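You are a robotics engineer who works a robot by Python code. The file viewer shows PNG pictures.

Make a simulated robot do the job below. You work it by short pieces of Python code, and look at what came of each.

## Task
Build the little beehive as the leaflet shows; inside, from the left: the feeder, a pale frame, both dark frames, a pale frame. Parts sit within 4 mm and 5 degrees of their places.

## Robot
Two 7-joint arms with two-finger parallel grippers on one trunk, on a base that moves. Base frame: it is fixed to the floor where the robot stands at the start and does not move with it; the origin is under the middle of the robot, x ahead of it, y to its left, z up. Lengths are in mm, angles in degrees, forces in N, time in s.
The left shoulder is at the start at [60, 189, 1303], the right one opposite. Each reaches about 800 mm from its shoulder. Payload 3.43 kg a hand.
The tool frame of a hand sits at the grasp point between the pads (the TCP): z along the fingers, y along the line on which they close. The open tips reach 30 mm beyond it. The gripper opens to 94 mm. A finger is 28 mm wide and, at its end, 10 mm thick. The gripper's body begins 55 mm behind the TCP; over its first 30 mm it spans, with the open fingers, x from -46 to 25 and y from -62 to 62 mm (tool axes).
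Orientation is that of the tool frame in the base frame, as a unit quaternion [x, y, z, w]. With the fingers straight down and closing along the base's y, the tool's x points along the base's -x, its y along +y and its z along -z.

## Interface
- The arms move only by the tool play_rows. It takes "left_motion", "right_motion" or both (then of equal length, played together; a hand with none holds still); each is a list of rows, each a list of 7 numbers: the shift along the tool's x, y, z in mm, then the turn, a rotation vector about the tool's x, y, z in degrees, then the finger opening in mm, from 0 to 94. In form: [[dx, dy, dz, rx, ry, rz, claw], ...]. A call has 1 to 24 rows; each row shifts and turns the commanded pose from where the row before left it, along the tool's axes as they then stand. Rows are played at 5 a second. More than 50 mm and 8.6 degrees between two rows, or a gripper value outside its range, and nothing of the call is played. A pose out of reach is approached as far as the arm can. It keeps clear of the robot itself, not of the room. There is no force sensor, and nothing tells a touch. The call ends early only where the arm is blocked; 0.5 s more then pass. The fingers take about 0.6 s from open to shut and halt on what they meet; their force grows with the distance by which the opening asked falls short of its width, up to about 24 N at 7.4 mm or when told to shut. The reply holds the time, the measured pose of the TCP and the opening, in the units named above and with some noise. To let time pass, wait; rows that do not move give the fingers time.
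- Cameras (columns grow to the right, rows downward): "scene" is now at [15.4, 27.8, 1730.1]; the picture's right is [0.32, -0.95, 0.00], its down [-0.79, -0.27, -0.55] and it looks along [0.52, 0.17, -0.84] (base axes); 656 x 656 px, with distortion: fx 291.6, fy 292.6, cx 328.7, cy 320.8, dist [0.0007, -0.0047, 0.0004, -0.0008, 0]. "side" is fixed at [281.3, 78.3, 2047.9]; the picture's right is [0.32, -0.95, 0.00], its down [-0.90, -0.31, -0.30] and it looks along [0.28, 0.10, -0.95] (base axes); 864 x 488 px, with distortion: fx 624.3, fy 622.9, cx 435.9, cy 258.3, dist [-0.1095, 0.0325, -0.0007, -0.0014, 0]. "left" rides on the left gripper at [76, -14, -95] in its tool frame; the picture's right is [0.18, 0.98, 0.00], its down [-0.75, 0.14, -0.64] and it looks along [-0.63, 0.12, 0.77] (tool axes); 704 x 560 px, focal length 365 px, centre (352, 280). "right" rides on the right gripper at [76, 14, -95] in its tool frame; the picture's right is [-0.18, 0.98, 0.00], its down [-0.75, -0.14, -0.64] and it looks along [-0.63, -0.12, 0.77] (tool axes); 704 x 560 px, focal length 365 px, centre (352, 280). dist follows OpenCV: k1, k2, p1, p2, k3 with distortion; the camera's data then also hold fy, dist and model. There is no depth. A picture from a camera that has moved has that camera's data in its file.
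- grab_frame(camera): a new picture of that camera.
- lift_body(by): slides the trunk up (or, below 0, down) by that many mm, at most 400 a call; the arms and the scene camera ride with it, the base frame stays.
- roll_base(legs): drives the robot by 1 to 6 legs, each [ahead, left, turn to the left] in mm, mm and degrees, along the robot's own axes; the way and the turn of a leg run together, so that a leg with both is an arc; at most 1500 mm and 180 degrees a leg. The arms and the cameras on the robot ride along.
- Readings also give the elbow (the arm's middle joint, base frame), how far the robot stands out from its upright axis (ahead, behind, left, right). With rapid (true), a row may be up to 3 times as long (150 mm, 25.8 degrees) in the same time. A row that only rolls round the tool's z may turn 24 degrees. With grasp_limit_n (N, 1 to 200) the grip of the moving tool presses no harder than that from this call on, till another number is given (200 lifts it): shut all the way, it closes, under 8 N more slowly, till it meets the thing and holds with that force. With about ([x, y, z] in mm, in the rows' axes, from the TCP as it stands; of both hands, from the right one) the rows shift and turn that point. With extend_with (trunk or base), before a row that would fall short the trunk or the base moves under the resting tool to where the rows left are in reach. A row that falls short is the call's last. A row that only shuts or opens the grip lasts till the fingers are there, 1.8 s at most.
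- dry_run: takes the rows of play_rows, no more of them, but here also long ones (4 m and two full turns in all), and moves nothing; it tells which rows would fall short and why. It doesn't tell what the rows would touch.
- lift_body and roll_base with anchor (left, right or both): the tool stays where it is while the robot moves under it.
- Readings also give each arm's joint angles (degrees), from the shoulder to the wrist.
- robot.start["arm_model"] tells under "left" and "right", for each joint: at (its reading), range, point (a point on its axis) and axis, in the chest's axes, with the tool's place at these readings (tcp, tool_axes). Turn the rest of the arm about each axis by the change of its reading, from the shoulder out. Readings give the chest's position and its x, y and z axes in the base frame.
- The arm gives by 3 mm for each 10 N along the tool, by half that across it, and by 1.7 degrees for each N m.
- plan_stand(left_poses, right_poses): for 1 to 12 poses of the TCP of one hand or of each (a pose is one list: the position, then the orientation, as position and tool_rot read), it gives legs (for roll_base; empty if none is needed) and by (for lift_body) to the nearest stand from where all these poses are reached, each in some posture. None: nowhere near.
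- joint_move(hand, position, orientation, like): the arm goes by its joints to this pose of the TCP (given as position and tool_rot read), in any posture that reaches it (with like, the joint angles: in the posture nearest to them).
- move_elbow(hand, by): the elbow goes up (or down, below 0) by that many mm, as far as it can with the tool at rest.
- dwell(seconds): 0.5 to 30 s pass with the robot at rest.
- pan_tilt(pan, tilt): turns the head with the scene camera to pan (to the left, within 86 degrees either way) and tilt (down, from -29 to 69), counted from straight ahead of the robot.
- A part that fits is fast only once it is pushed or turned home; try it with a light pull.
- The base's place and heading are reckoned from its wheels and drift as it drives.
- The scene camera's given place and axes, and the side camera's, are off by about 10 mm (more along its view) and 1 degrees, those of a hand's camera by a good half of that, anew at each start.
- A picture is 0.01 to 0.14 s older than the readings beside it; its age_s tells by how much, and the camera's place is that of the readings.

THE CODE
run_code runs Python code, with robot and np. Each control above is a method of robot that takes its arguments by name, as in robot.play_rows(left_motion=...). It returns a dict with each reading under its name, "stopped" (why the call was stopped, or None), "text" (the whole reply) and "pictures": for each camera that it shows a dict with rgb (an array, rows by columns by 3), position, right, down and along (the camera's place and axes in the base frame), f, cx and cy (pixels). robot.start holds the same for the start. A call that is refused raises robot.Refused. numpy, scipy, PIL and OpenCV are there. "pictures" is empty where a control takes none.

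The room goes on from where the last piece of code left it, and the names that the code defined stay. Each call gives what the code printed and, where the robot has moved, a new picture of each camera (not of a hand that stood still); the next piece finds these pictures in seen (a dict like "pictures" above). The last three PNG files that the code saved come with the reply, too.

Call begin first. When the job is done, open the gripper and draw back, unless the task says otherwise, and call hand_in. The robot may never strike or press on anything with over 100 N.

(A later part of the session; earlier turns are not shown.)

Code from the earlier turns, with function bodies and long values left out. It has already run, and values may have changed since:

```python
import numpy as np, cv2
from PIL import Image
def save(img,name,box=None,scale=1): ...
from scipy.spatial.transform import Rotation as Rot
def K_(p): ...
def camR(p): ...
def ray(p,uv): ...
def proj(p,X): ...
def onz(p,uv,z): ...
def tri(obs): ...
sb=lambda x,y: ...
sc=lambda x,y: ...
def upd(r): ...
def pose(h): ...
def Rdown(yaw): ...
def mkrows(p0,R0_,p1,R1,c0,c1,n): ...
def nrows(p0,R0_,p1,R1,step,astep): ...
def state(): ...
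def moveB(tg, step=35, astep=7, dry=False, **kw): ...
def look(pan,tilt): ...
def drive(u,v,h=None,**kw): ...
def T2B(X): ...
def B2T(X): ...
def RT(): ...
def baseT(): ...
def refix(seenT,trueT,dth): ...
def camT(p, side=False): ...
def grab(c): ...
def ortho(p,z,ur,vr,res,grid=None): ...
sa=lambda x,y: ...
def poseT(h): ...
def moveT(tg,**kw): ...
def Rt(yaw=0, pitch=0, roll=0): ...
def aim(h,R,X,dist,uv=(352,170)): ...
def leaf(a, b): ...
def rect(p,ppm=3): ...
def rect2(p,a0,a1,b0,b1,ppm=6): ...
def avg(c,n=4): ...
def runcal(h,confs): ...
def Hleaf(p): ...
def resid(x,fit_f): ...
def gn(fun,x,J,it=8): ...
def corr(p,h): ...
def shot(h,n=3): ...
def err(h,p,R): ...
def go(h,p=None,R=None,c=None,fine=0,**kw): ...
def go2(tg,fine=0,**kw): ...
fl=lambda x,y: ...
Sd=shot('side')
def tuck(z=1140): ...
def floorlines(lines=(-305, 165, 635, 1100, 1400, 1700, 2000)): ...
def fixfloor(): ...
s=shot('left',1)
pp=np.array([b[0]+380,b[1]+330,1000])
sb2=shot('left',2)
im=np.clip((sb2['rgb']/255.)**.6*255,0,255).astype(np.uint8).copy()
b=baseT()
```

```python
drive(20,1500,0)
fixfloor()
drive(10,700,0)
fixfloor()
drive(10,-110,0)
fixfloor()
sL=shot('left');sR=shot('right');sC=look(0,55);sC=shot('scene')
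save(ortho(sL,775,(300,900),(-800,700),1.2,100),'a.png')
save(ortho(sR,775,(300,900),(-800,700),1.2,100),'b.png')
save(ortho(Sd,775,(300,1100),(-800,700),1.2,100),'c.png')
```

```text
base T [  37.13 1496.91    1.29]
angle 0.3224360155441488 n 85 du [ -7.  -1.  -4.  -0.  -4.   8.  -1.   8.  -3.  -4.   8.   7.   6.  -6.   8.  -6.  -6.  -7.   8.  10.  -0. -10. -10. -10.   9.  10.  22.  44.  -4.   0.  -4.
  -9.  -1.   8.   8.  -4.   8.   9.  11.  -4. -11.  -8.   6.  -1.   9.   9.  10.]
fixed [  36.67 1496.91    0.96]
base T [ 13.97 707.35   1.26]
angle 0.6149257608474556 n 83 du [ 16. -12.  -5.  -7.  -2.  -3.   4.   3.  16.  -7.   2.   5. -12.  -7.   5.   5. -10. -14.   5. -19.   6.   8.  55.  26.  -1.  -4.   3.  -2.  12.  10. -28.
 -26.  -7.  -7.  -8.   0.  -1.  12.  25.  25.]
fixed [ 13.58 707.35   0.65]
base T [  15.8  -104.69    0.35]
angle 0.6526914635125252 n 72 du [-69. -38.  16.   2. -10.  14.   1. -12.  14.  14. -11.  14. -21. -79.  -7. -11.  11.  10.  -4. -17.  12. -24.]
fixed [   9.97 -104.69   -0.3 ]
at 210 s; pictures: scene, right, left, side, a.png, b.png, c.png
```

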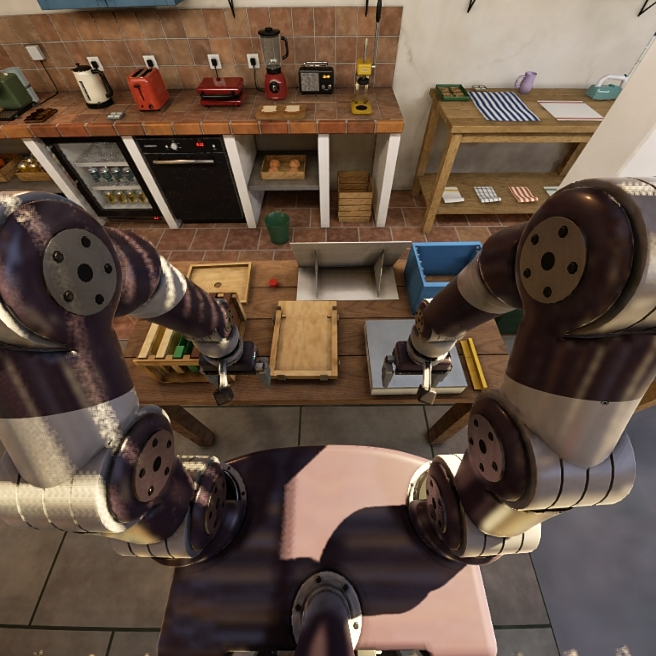

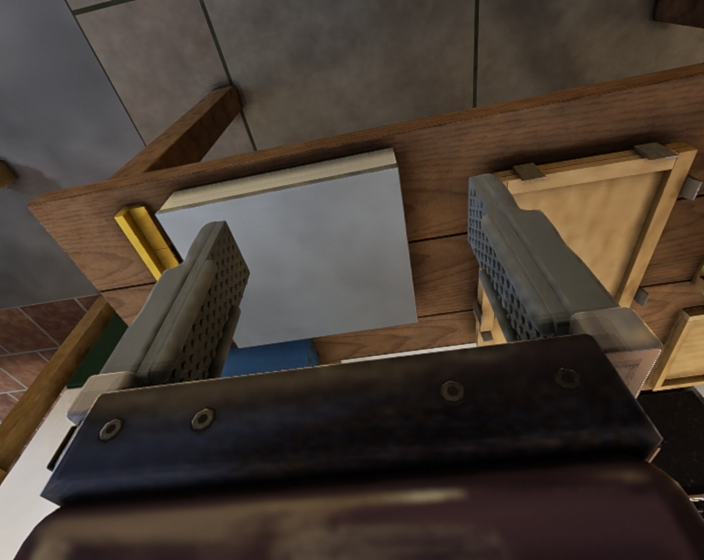

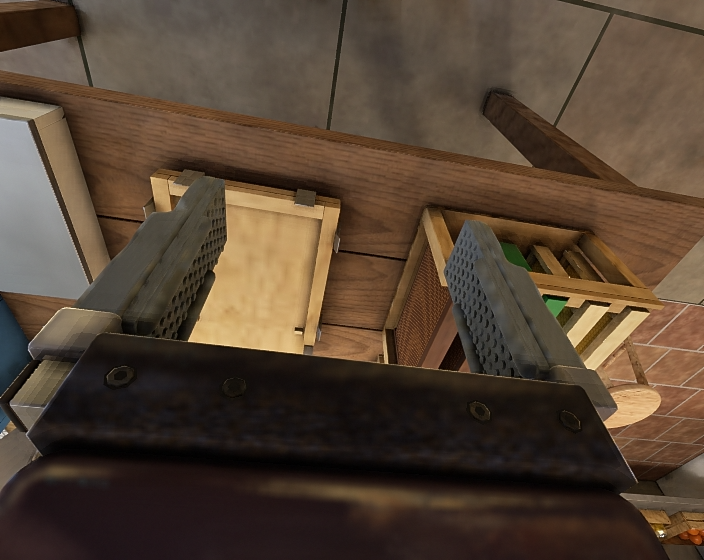

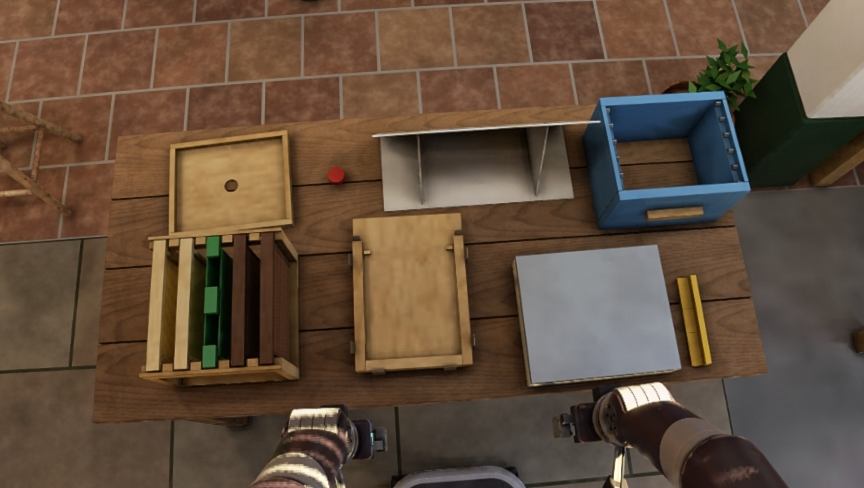

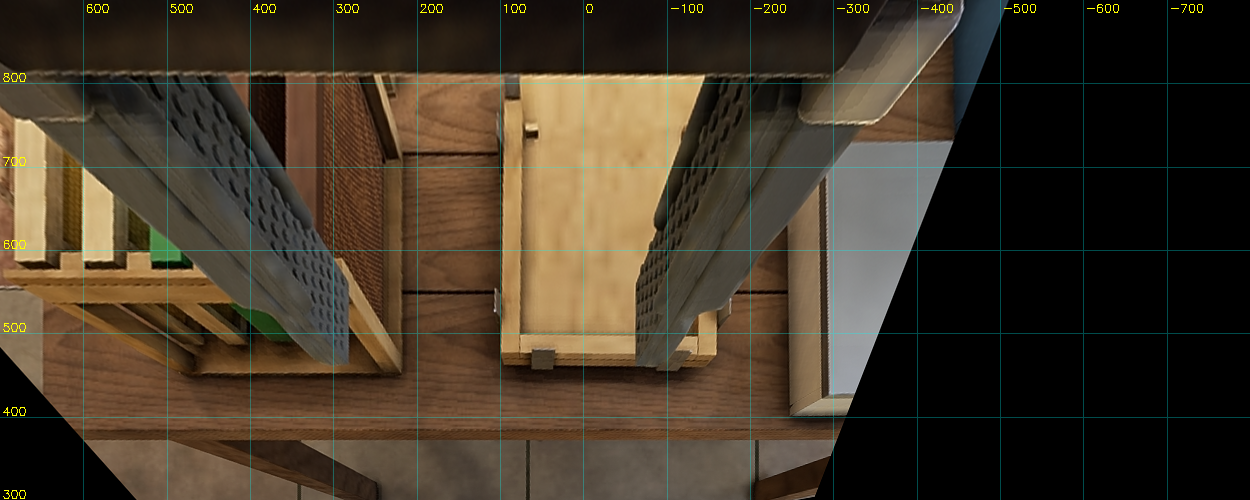

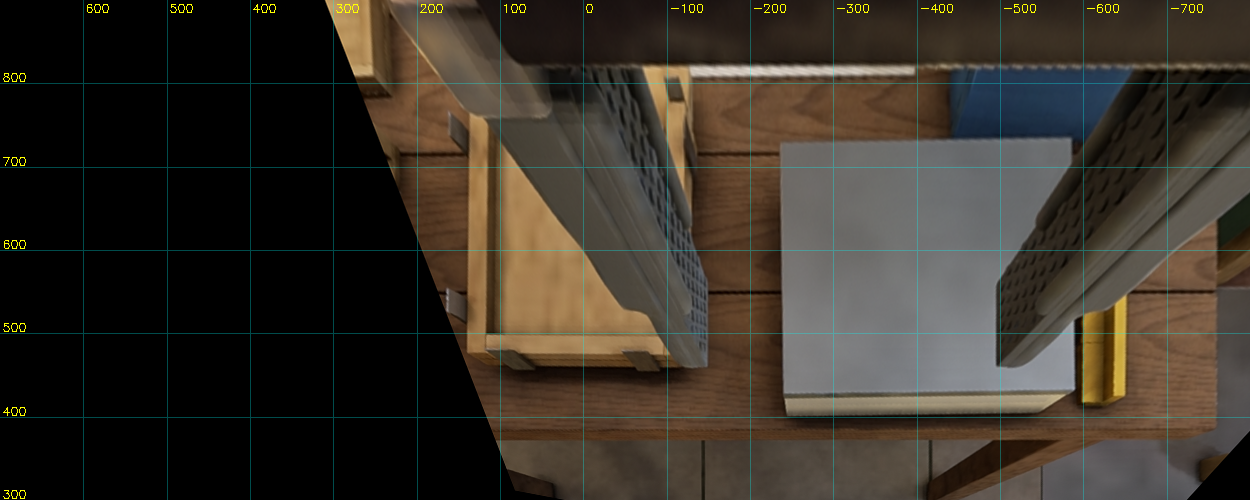

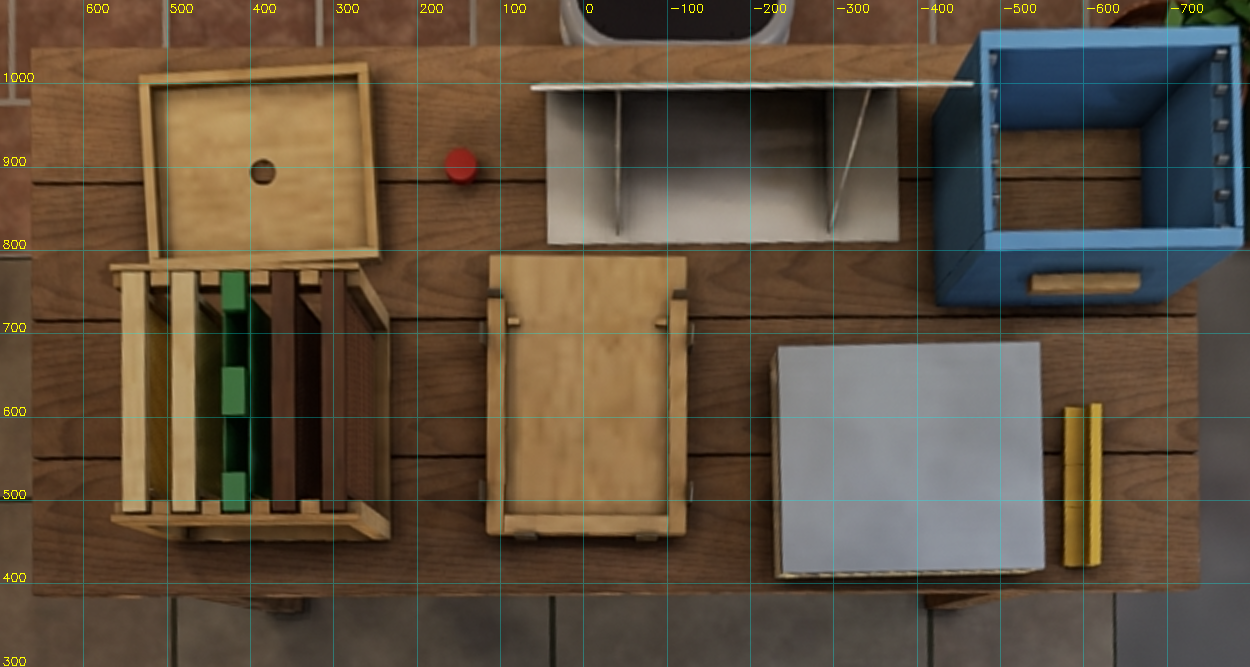

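```python
refix((385,-758),(389,-738),0.0)
drive(270,-110,0)
upd(robot.lift_body(by=-60))
state()
SV=[]
for p,Rr in[([590,-10,1020],Rt(0,-12)),([660,0,1000],Rt(0,-12))]:
    go('left',p,Rr,dry=True)
go('right',[560,-420,1080],Rt(0,0))
for p,Rr in[([520,-10,1060],Rt(0,-10)),([640,0,1000],Rt(0,-15))]:
    go('left',p,Rr);SV.append(shot('left'))
for i,s in enumerate(SV): save(s['rgb'][::-1,::-1][170:],'ab'[i]+'.png',None,2)
state()
```

```text
base T [ 271.26 -108.59    0.2 ]
left B [ 659.4  198.7 1082.2] T [ 562.34   76.44 1082.2 ] grip 93.9 j [-1.5, 7.2, 10.4, 140.3, 0.0, 22.0, 1.4]
right B [ 841.6 -111.2 1080.5] T [ 562.64 -283.05 1080.5 ] grip 94.0 j [-2.6, 11.5, 3.7, 144.1, -0.1, 20.5, 2.7]
base [501.9, -108.3, 30.6] T [ 271.12 -108.63] out [341.0, 254.0, 256.0, 257.0] trunk [-799.0, 191.0] t 213.2
every row is in reach
every row is in reach
left B [761.8 171.  999.7] T [636.64   0.73 999.7 ] grip 93.9 j [-12.7, 36.3, 11.9, 109.3, 5.4, 37.5, 7.8]
right B [ 909.9 -229.8 1076.9] T [ 561.52 -419.91 1076.9 ] grip 94.0 j [28.2, 16.1, 1.9, 139.0, 0.2, 23.0, -28.4]
base [501.9, -108.2, 30.6] T [ 271.17 -108.54] out [473.0, 254.0, 267.0, 376.0] trunk [-799.0, 191.0] t 221.1
at 221 s; pictures: scene, right, left, side, a.png, b.png
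```

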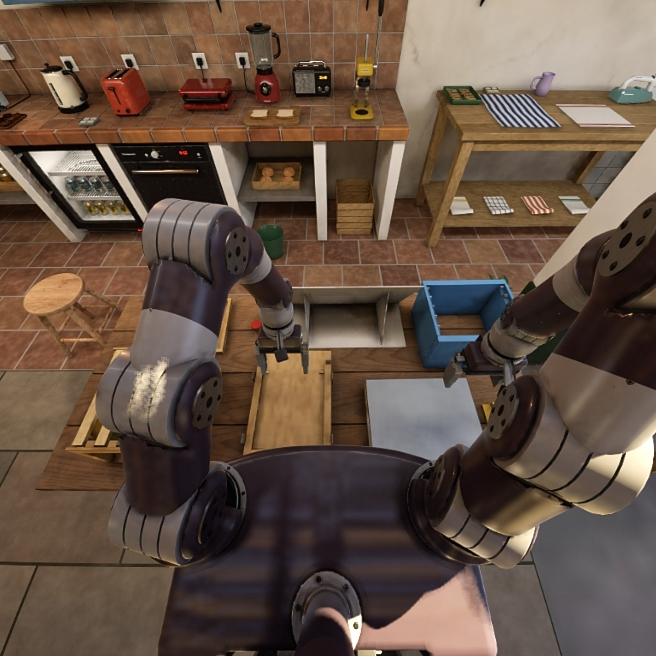

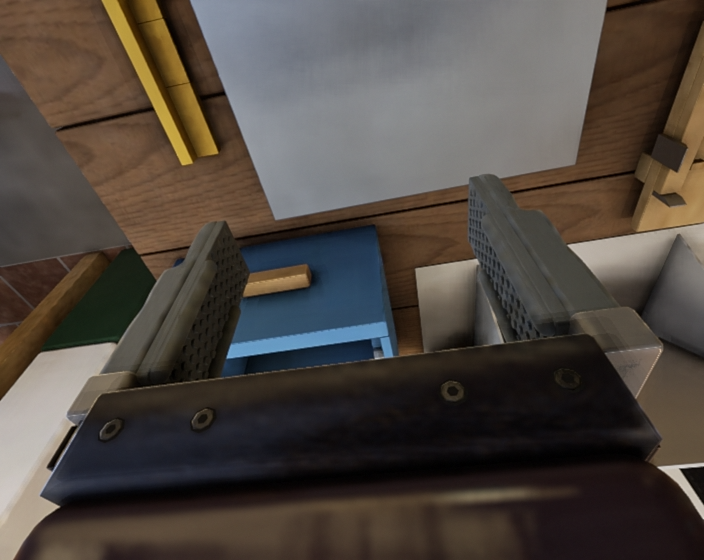

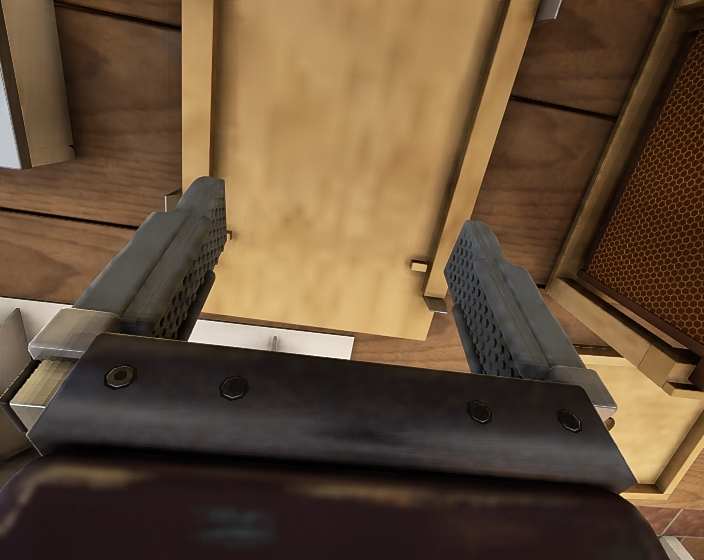

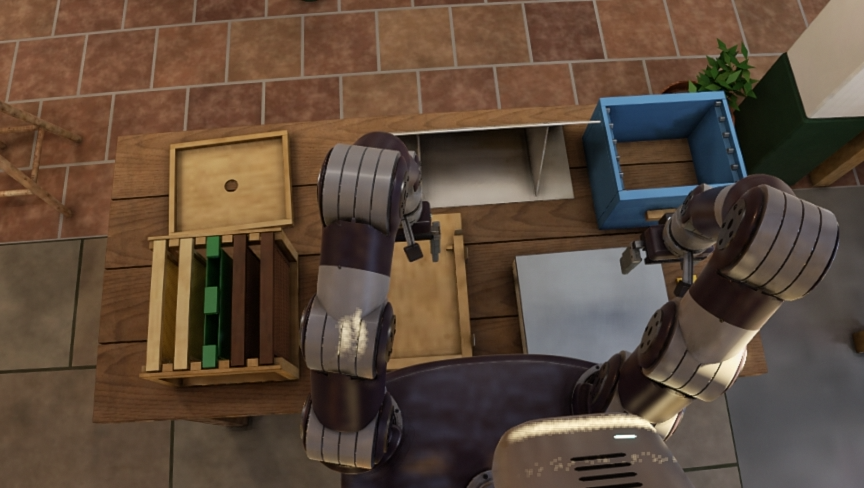

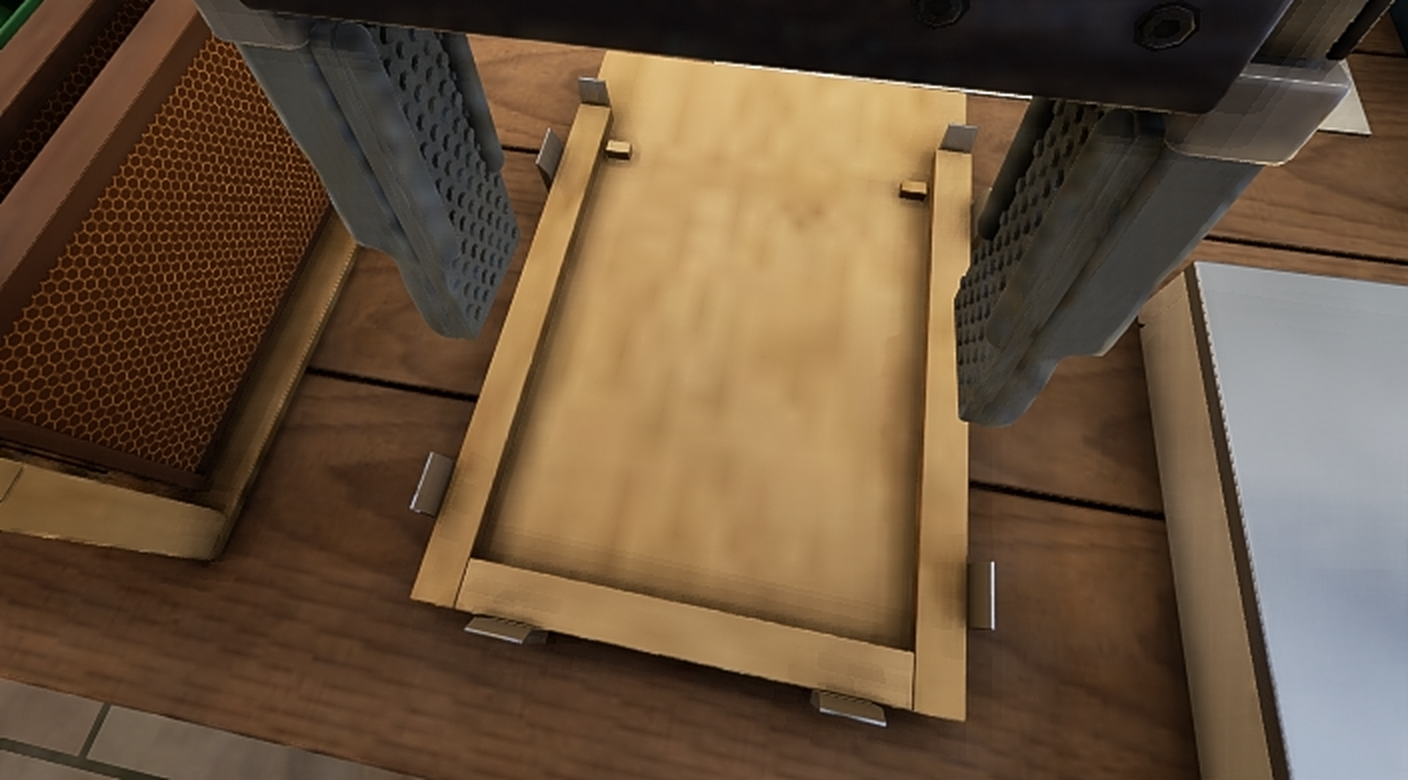

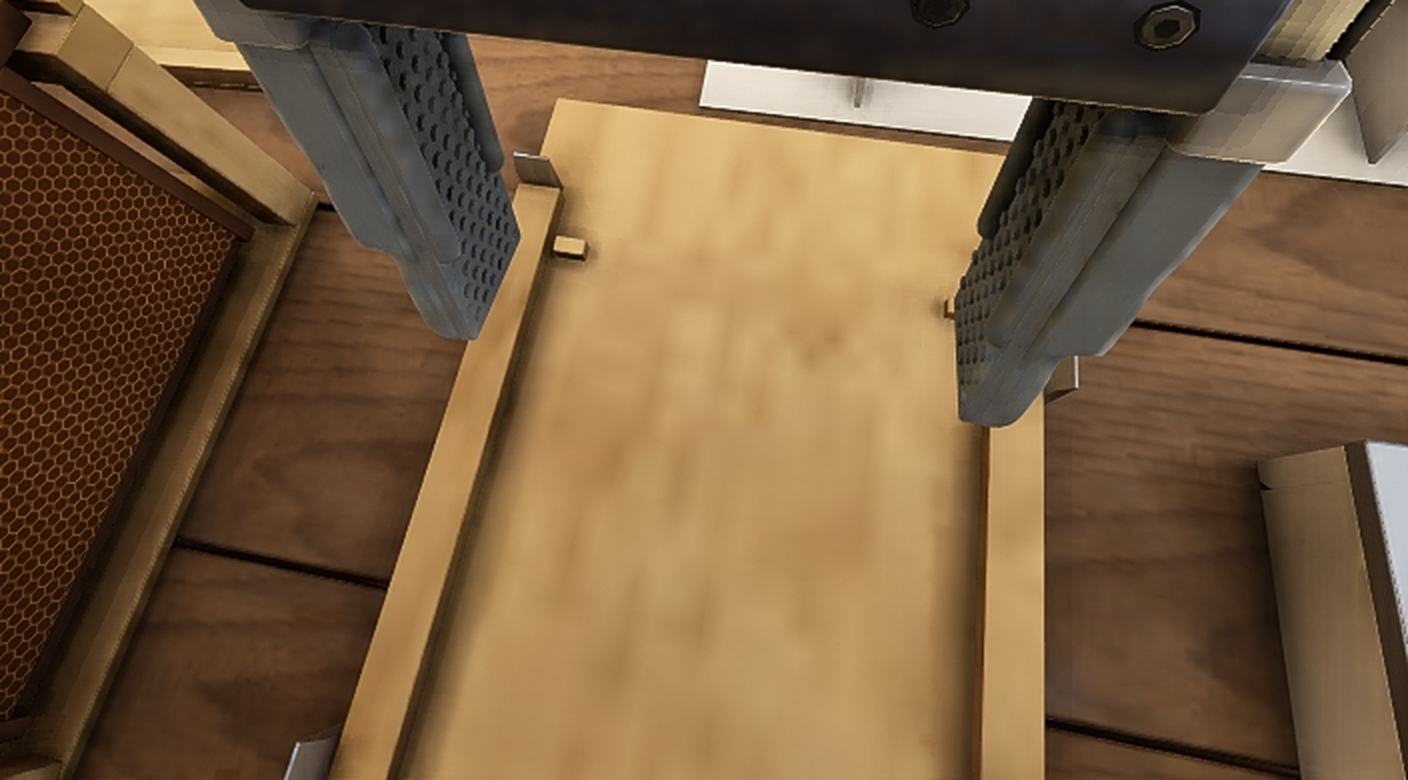

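```python
go('left',[600,110,1000],Rt(-35,-5));SV.append(shot('left'))
go('left',[560,230,1100],Rt(0,0))
go('right',[560,-130,1020],Rt(25,-8));SV.append(shot('right'))
go('right',[600,-450,1020],Rt(0,-8))
BV=[]
for p,Rr in[([500,-600,960],Rt(0,-20)),([500,-690,940],Rt(45,-10))]:
    go('right',p,Rr,dry=True)
    go('right',p,Rr);BV.append(shot('right'))
def fs(s,name): save(s['rgb'][::-1,::-1][170:],name,None,2)
fs(SV[3],'a.png');fs(BV[0],'b.png');fs(BV[1],'c.png')
state()
```

```text
every row is in reach
every row is in reach
left B [ 582.2  328.6 1099.5] T [ 561.5   227.55 1099.5 ] grip 93.9 j [31.7, 11.7, 5.1, 134.1, -0.3, 28.7, -31.6]
right B [ 992.7 -493.8  939.3] T [ 499.32 -689.5   939.3 ] grip 94.0 j [61.9, 52.2, 6.7, 97.7, -25.7, 22.3, -83.2]
base [501.9, -108.2, 30.6] T [ 271.17 -108.54] out [348.0, 254.0, 395.0, 639.0] trunk [-799.0, 191.0] t 236.3
at 236 s; pictures: scene, right, left, side, a.png, b.png, c.png
```

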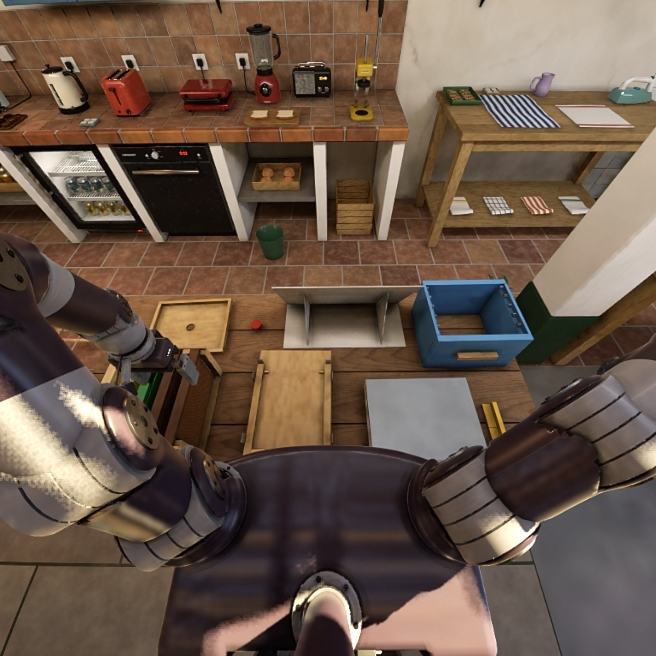

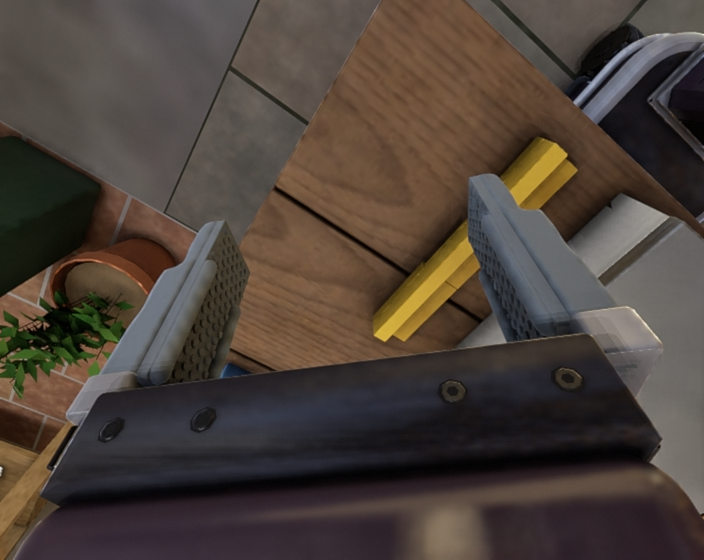

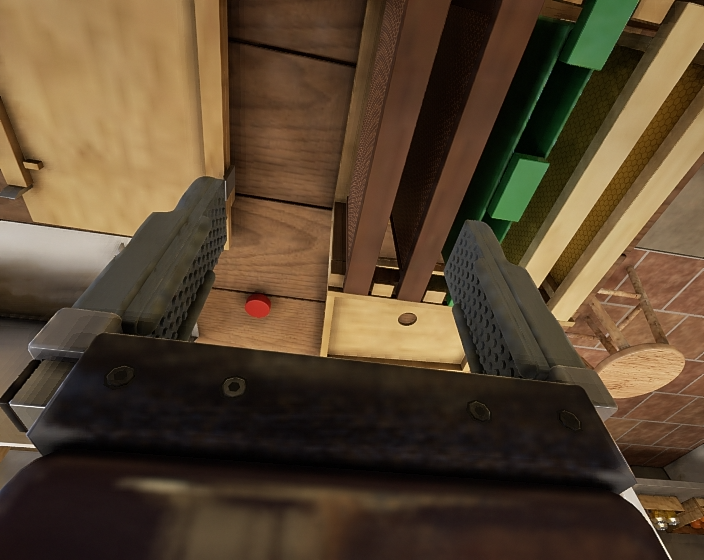

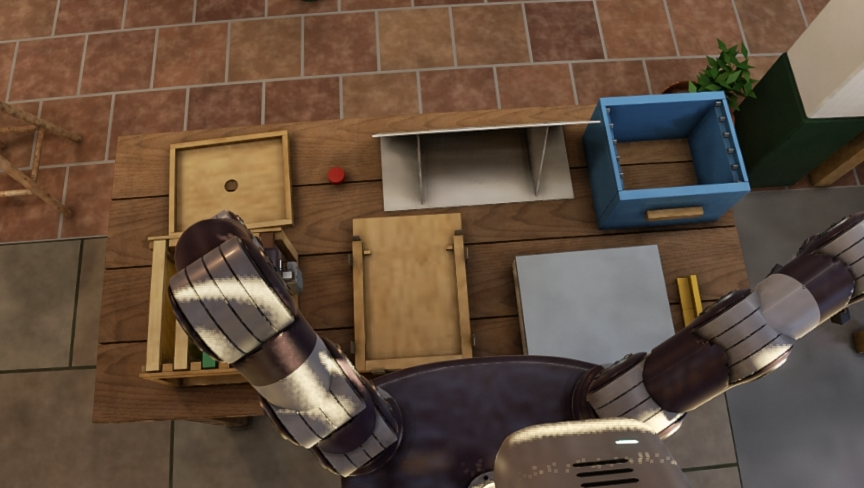

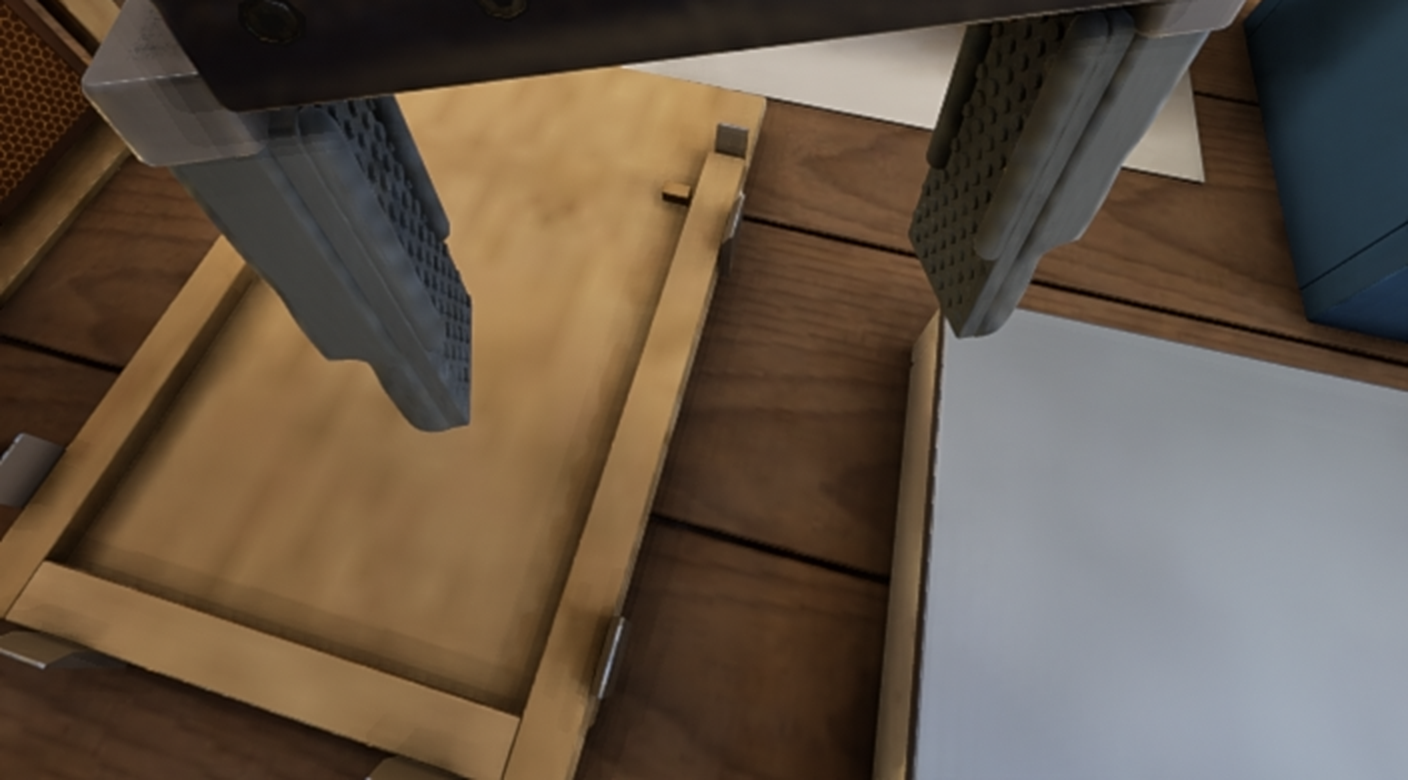

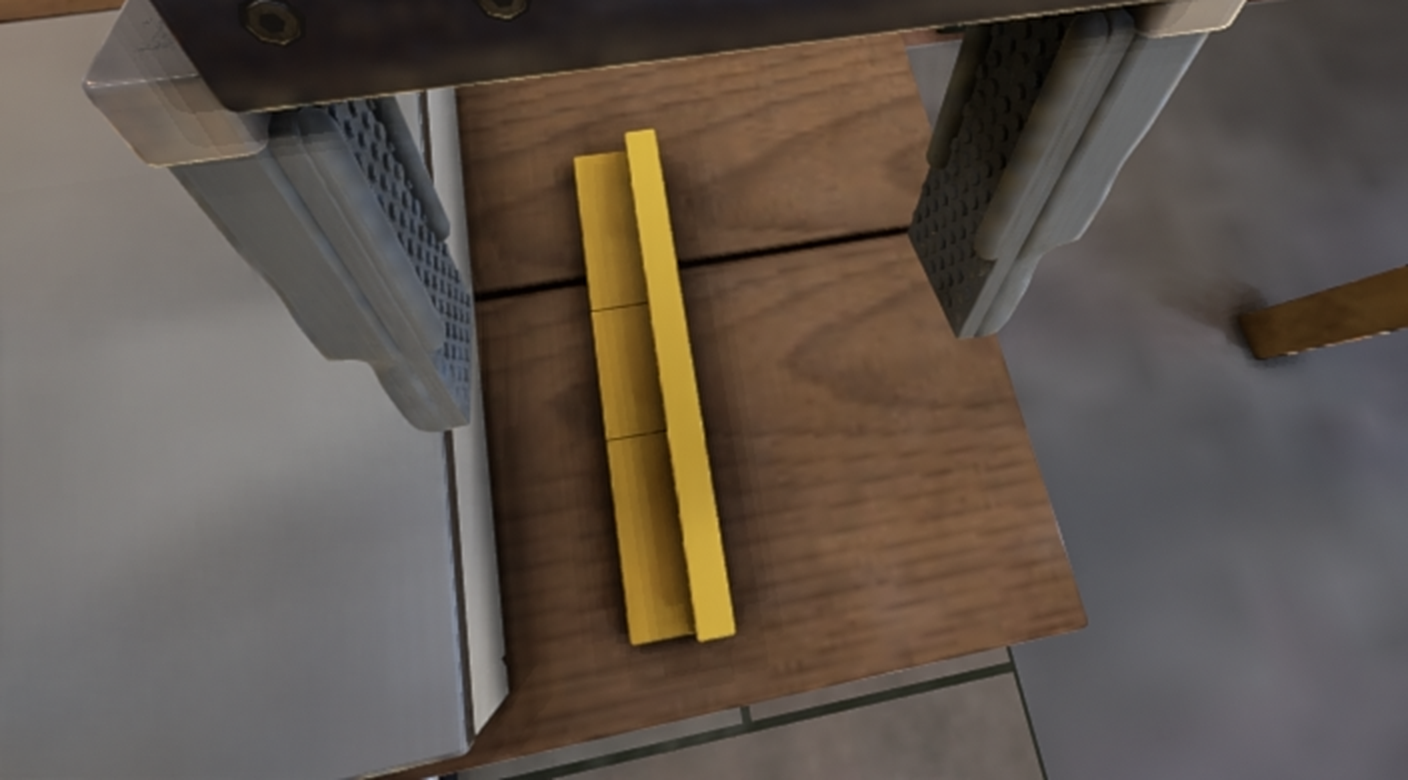

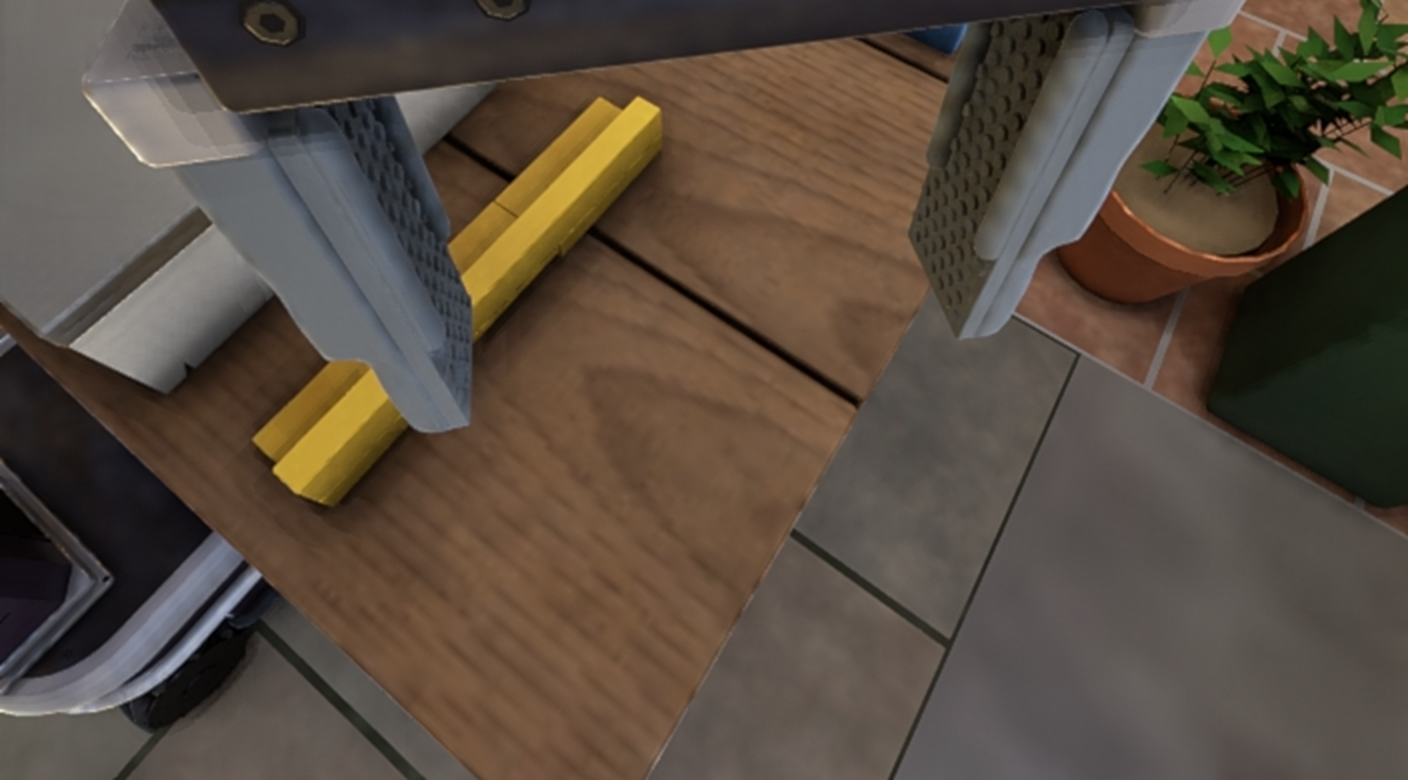

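```python
def T3(name,*obs):
    X,e=tri([(s,fl(*uv)) for s,uv in obs]);print(name,X,e);return X
b0,b1=BV
BL={}
for n,a,b in[('fin FL',(626,131),(640,96)),('fin FR',(654,129),(660,108)),('fin NL',(697,641),(273,471)),('fin NR',(735,635),(297,494)),('fl FL',(574,156),(600,97)),('fl NL',(631,645),(252,439)),('roof top',(468,751),(45,338)),('roof bot',(509,692),(167,393))]:
    BL[n]=T3(n,(b0,a),(b1,b))
print(onz(b1,fl(331,506),775),onz(b1,fl(662,149),775))
s0,s1,s2,s3=SV
T3('near-left inner',(s0,(470,558)),(s3,(46,561)));T3('near-right inner',(s0,(914,652)),(s3,(520,716)))
T3('far right inner',(s0,(934,150)),(s3,(709,151)));T3('far right outer',(s0,(971,153)),(s3,(746,157)))
T3('far left inner',(s0,(611,108)),(s1,(561,188)));T3('far left outer',(s0,(581,104)),(s1,(519,183)))
T3('stop L',(s0,(631,143)),(s1,(587,239)));T3('stop R',(s0,(901,181)),(s3,(667,182)))
T3('land R',(s0,(966,93)),(s3,(766,97)));T3('land L',(s0,(606,52)),(s1,(557,98)))
T3('tab R',(s0,(977,126)),(s3,(748,128)));T3('tab L',(s0,(579,78)),(s1,(513,152)))
T3('roof FL',(s0,(1196,262)),(s1,(1365,441)),(s3,(943,310)))
T3('roof FL bot',(s1,(1258,463)),(s3,(912,350)))
```

```text
fin FL [ 601.57 -591.33  806.95] [0.5, 0.5]
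fin FR [ 600.1  -602.83  808.61] [0.4, 0.4]
fin NL [ 413.28 -588.53  805.96] [0.6, 0.6]
fin NR [ 413.14 -601.07  807.88] [0.5, 0.5]
fl FL [ 601.52 -567.92  789.9 ] [0.7, 0.7]
fl NL [ 413.84 -566.16  791.18] [0.4, 0.4]
roof top [ 404.99 -522.43  840.07] [0.5, 0.5]
roof bot [ 405.85 -522.14  781.87] [0.5, 0.5]
[ 411.87 -597.41  775.  ] [ 602.23 -601.17  775.  ]
near-left inner [470.35  97.17 824.12] [0.0, 0.0]
near-right inner [468.99 -92.99 825.44] [0.4, 0.4]
far right inner [721.36 -96.19 822.67] [0.8, 0.8]
far right outer [ 720.24 -116.03  825.66] [0.9, 0.9]
far left inner [720.77  93.82 824.8 ] [1.0, 1.0]
far left outer [719.08 112.04 827.58] [0.5, 0.5]
stop L [698.73  76.6  822.89] [0.9, 0.9]
stop R [700.14 -79.34 818.  ] [0.5, 0.5]
land R [ 774.26 -116.54  813.18] [0.6, 0.6]
land L [776.55 113.4  810.56] [0.6, 0.6]
tab R [ 726.18 -114.69  842.22] [0.5, 0.5]
tab L [726.94 112.72 841.97] [0.4, 0.4]
roof FL [ 657.07 -219.37  839.  ] [2.1, 1.9, 3.9]
roof FL bot [ 656.87 -218.83  783.01] [0.1, 0.1]
at 236 s; pictures: none, as the robot has not moved
```

```python
def draw(s,segs,col=(0,255,0),img=None,sc=2,flip=True):
    if img is None:
        img=cv2.resize(np.ascontiguousarray(s['rgb']),None,fx=sc,fy=sc,interpolation=cv2.INTER_CUBIC)
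    for a,b in segs:
        X=np.linspace(a,b,12);c=(X-s['position'])@camR(s)
        if (c[:,2]<20).any(): continue
        q=(proj(s,X)+.5)*sc-.5
        cv2.polylines(img,[np.round(q*16).astype(np.int32)],False,col,1,cv2.LINE_AA,4)
    return img
def sv(img,name,sc=2): Image.fromarray(img[::-1,::-1][170*sc:]).save(name)
def rectsegs(c,l,w,yaw,z):
    R=Rot.from_euler('z',yaw,degrees=True);q=[np.array([c[0],c[1],z])+R.apply([a*l/2,b*w/2,0]) for a,b in[(1,1),(1,-1),(-1,-1),(-1,1)]]
    return [(q[i],q[(i+1)%4]) for i in range(4)]
go('right',[507,-596,930],Rt(-.7),c=44)
go('right',[507,-596,865],Rt(-.7),fine=2)
s=shot('right');sv(draw(s,rectsegs((507,-596),188,12,-.7,807.3)),'a.png');state();print(err('right',[507,-596,865],Rt(-.7)))
```

```text
left B [ 582.2  328.8 1099.5] T [ 561.6   227.72 1099.5 ] grip 93.9 j [31.7, 11.7, 5.1, 134.1, -0.3, 28.7, -31.6]
right B [ 951.8 -410.7  864.8] T [ 506.11 -597.13  864.8 ] grip 43.9 j [59.3, 54.8, 16.2, 103.9, -1.0, 5.2, -57.5]
base [501.9, -108.2, 30.6] T [ 271.17 -108.54] out [348.0, 254.0, 395.0, 541.0] trunk [-799.0, 191.0] t 240.2
(array([0.89, 1.13, 0.2 ]), array([-0.06, -0.22,  0.05]))
at 240 s; pictures: scene, right, side, a.png
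```

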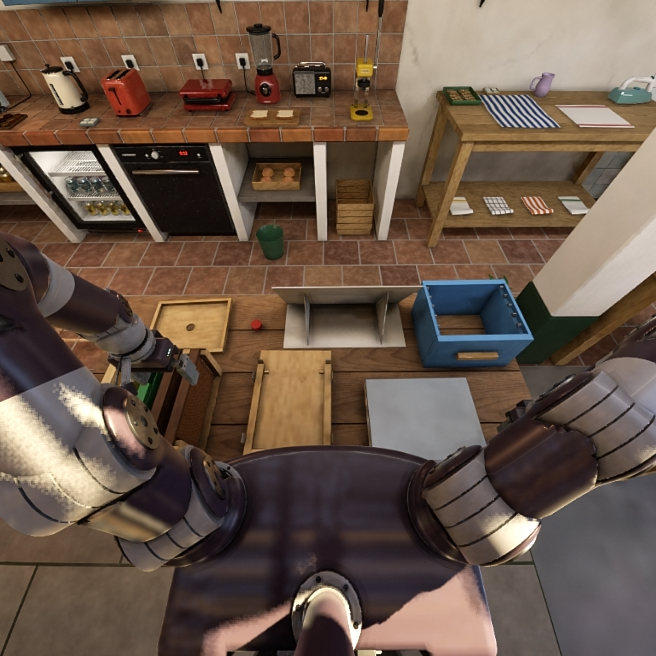

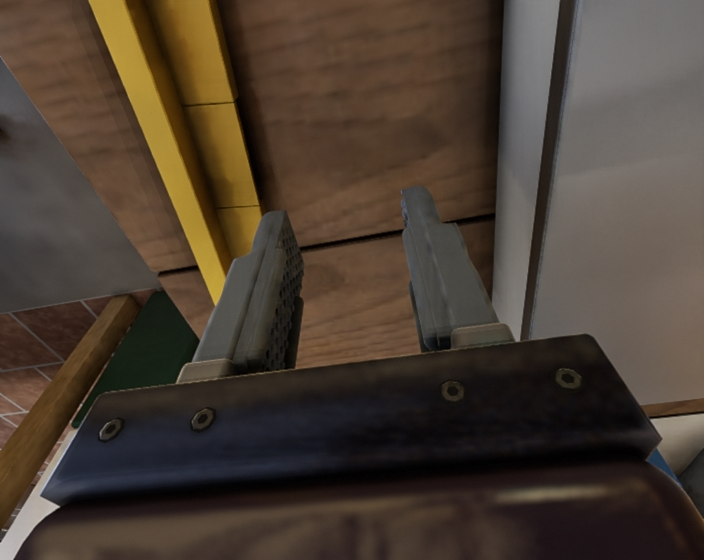

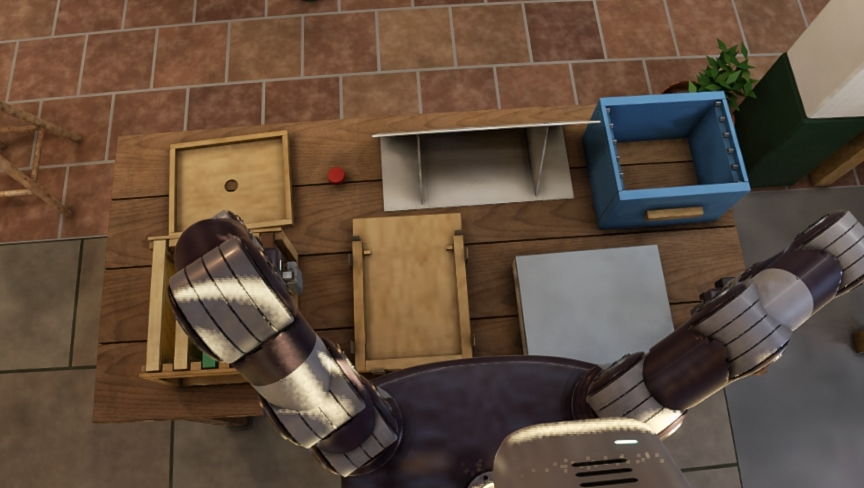

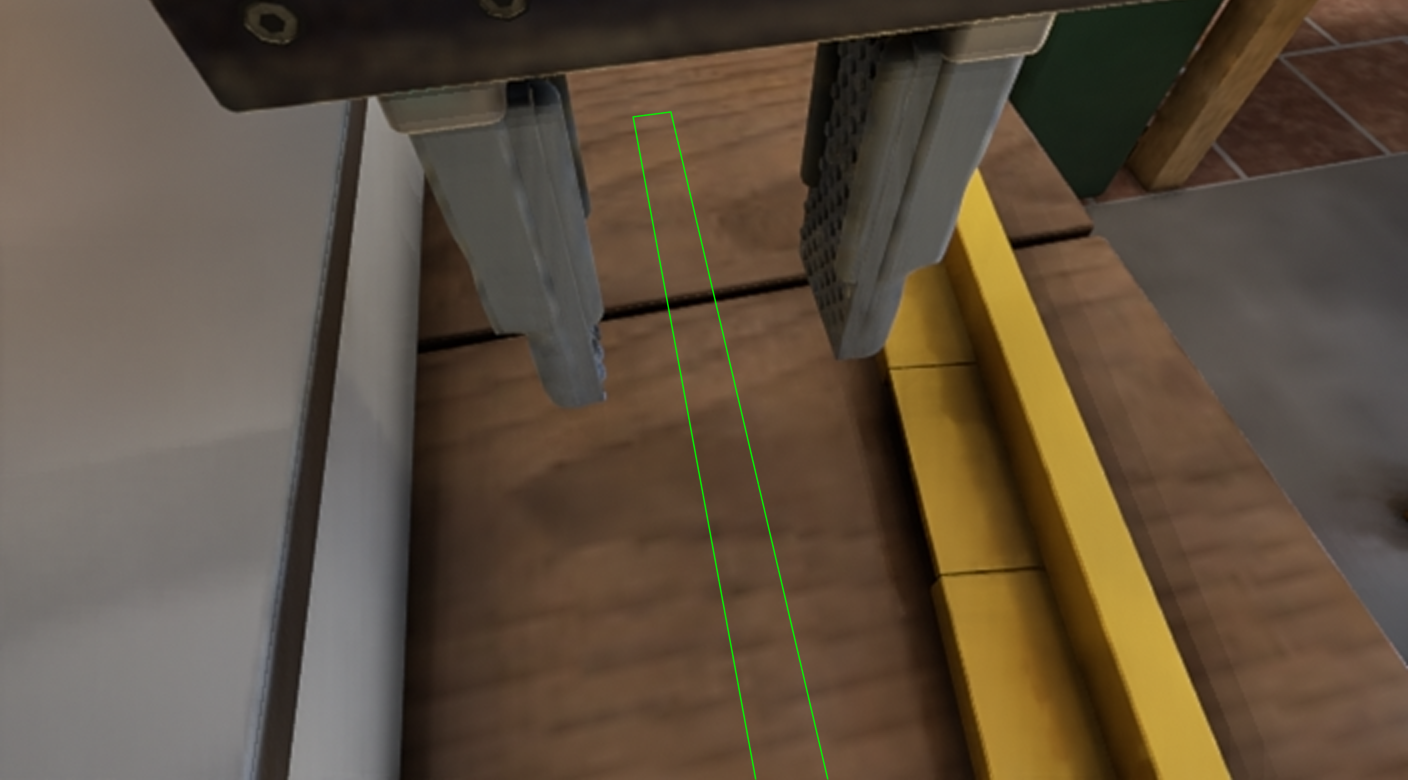

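```python
sA=s
go('right',[500,-640,960],Rt(0,-20),c=94);b0=shot('right')
Sn=shot('side')
fs(b0,'a.png')
save(ortho(b0,807,(350,700),(-800,-450),.4,20),'b.png')
go('right',[560,-480,1000],Rt(0,0))
Sn=shot('side')
save(np.vstack([ortho(Sd,790,(350,800),(-800,700),1.2,100),ortho(Sn,790,(350,800),(-800,700),1.2,100)]),'c.png')
```

```text
at 243 s; pictures: scene, right, side, a.png, b.png, c.png
```

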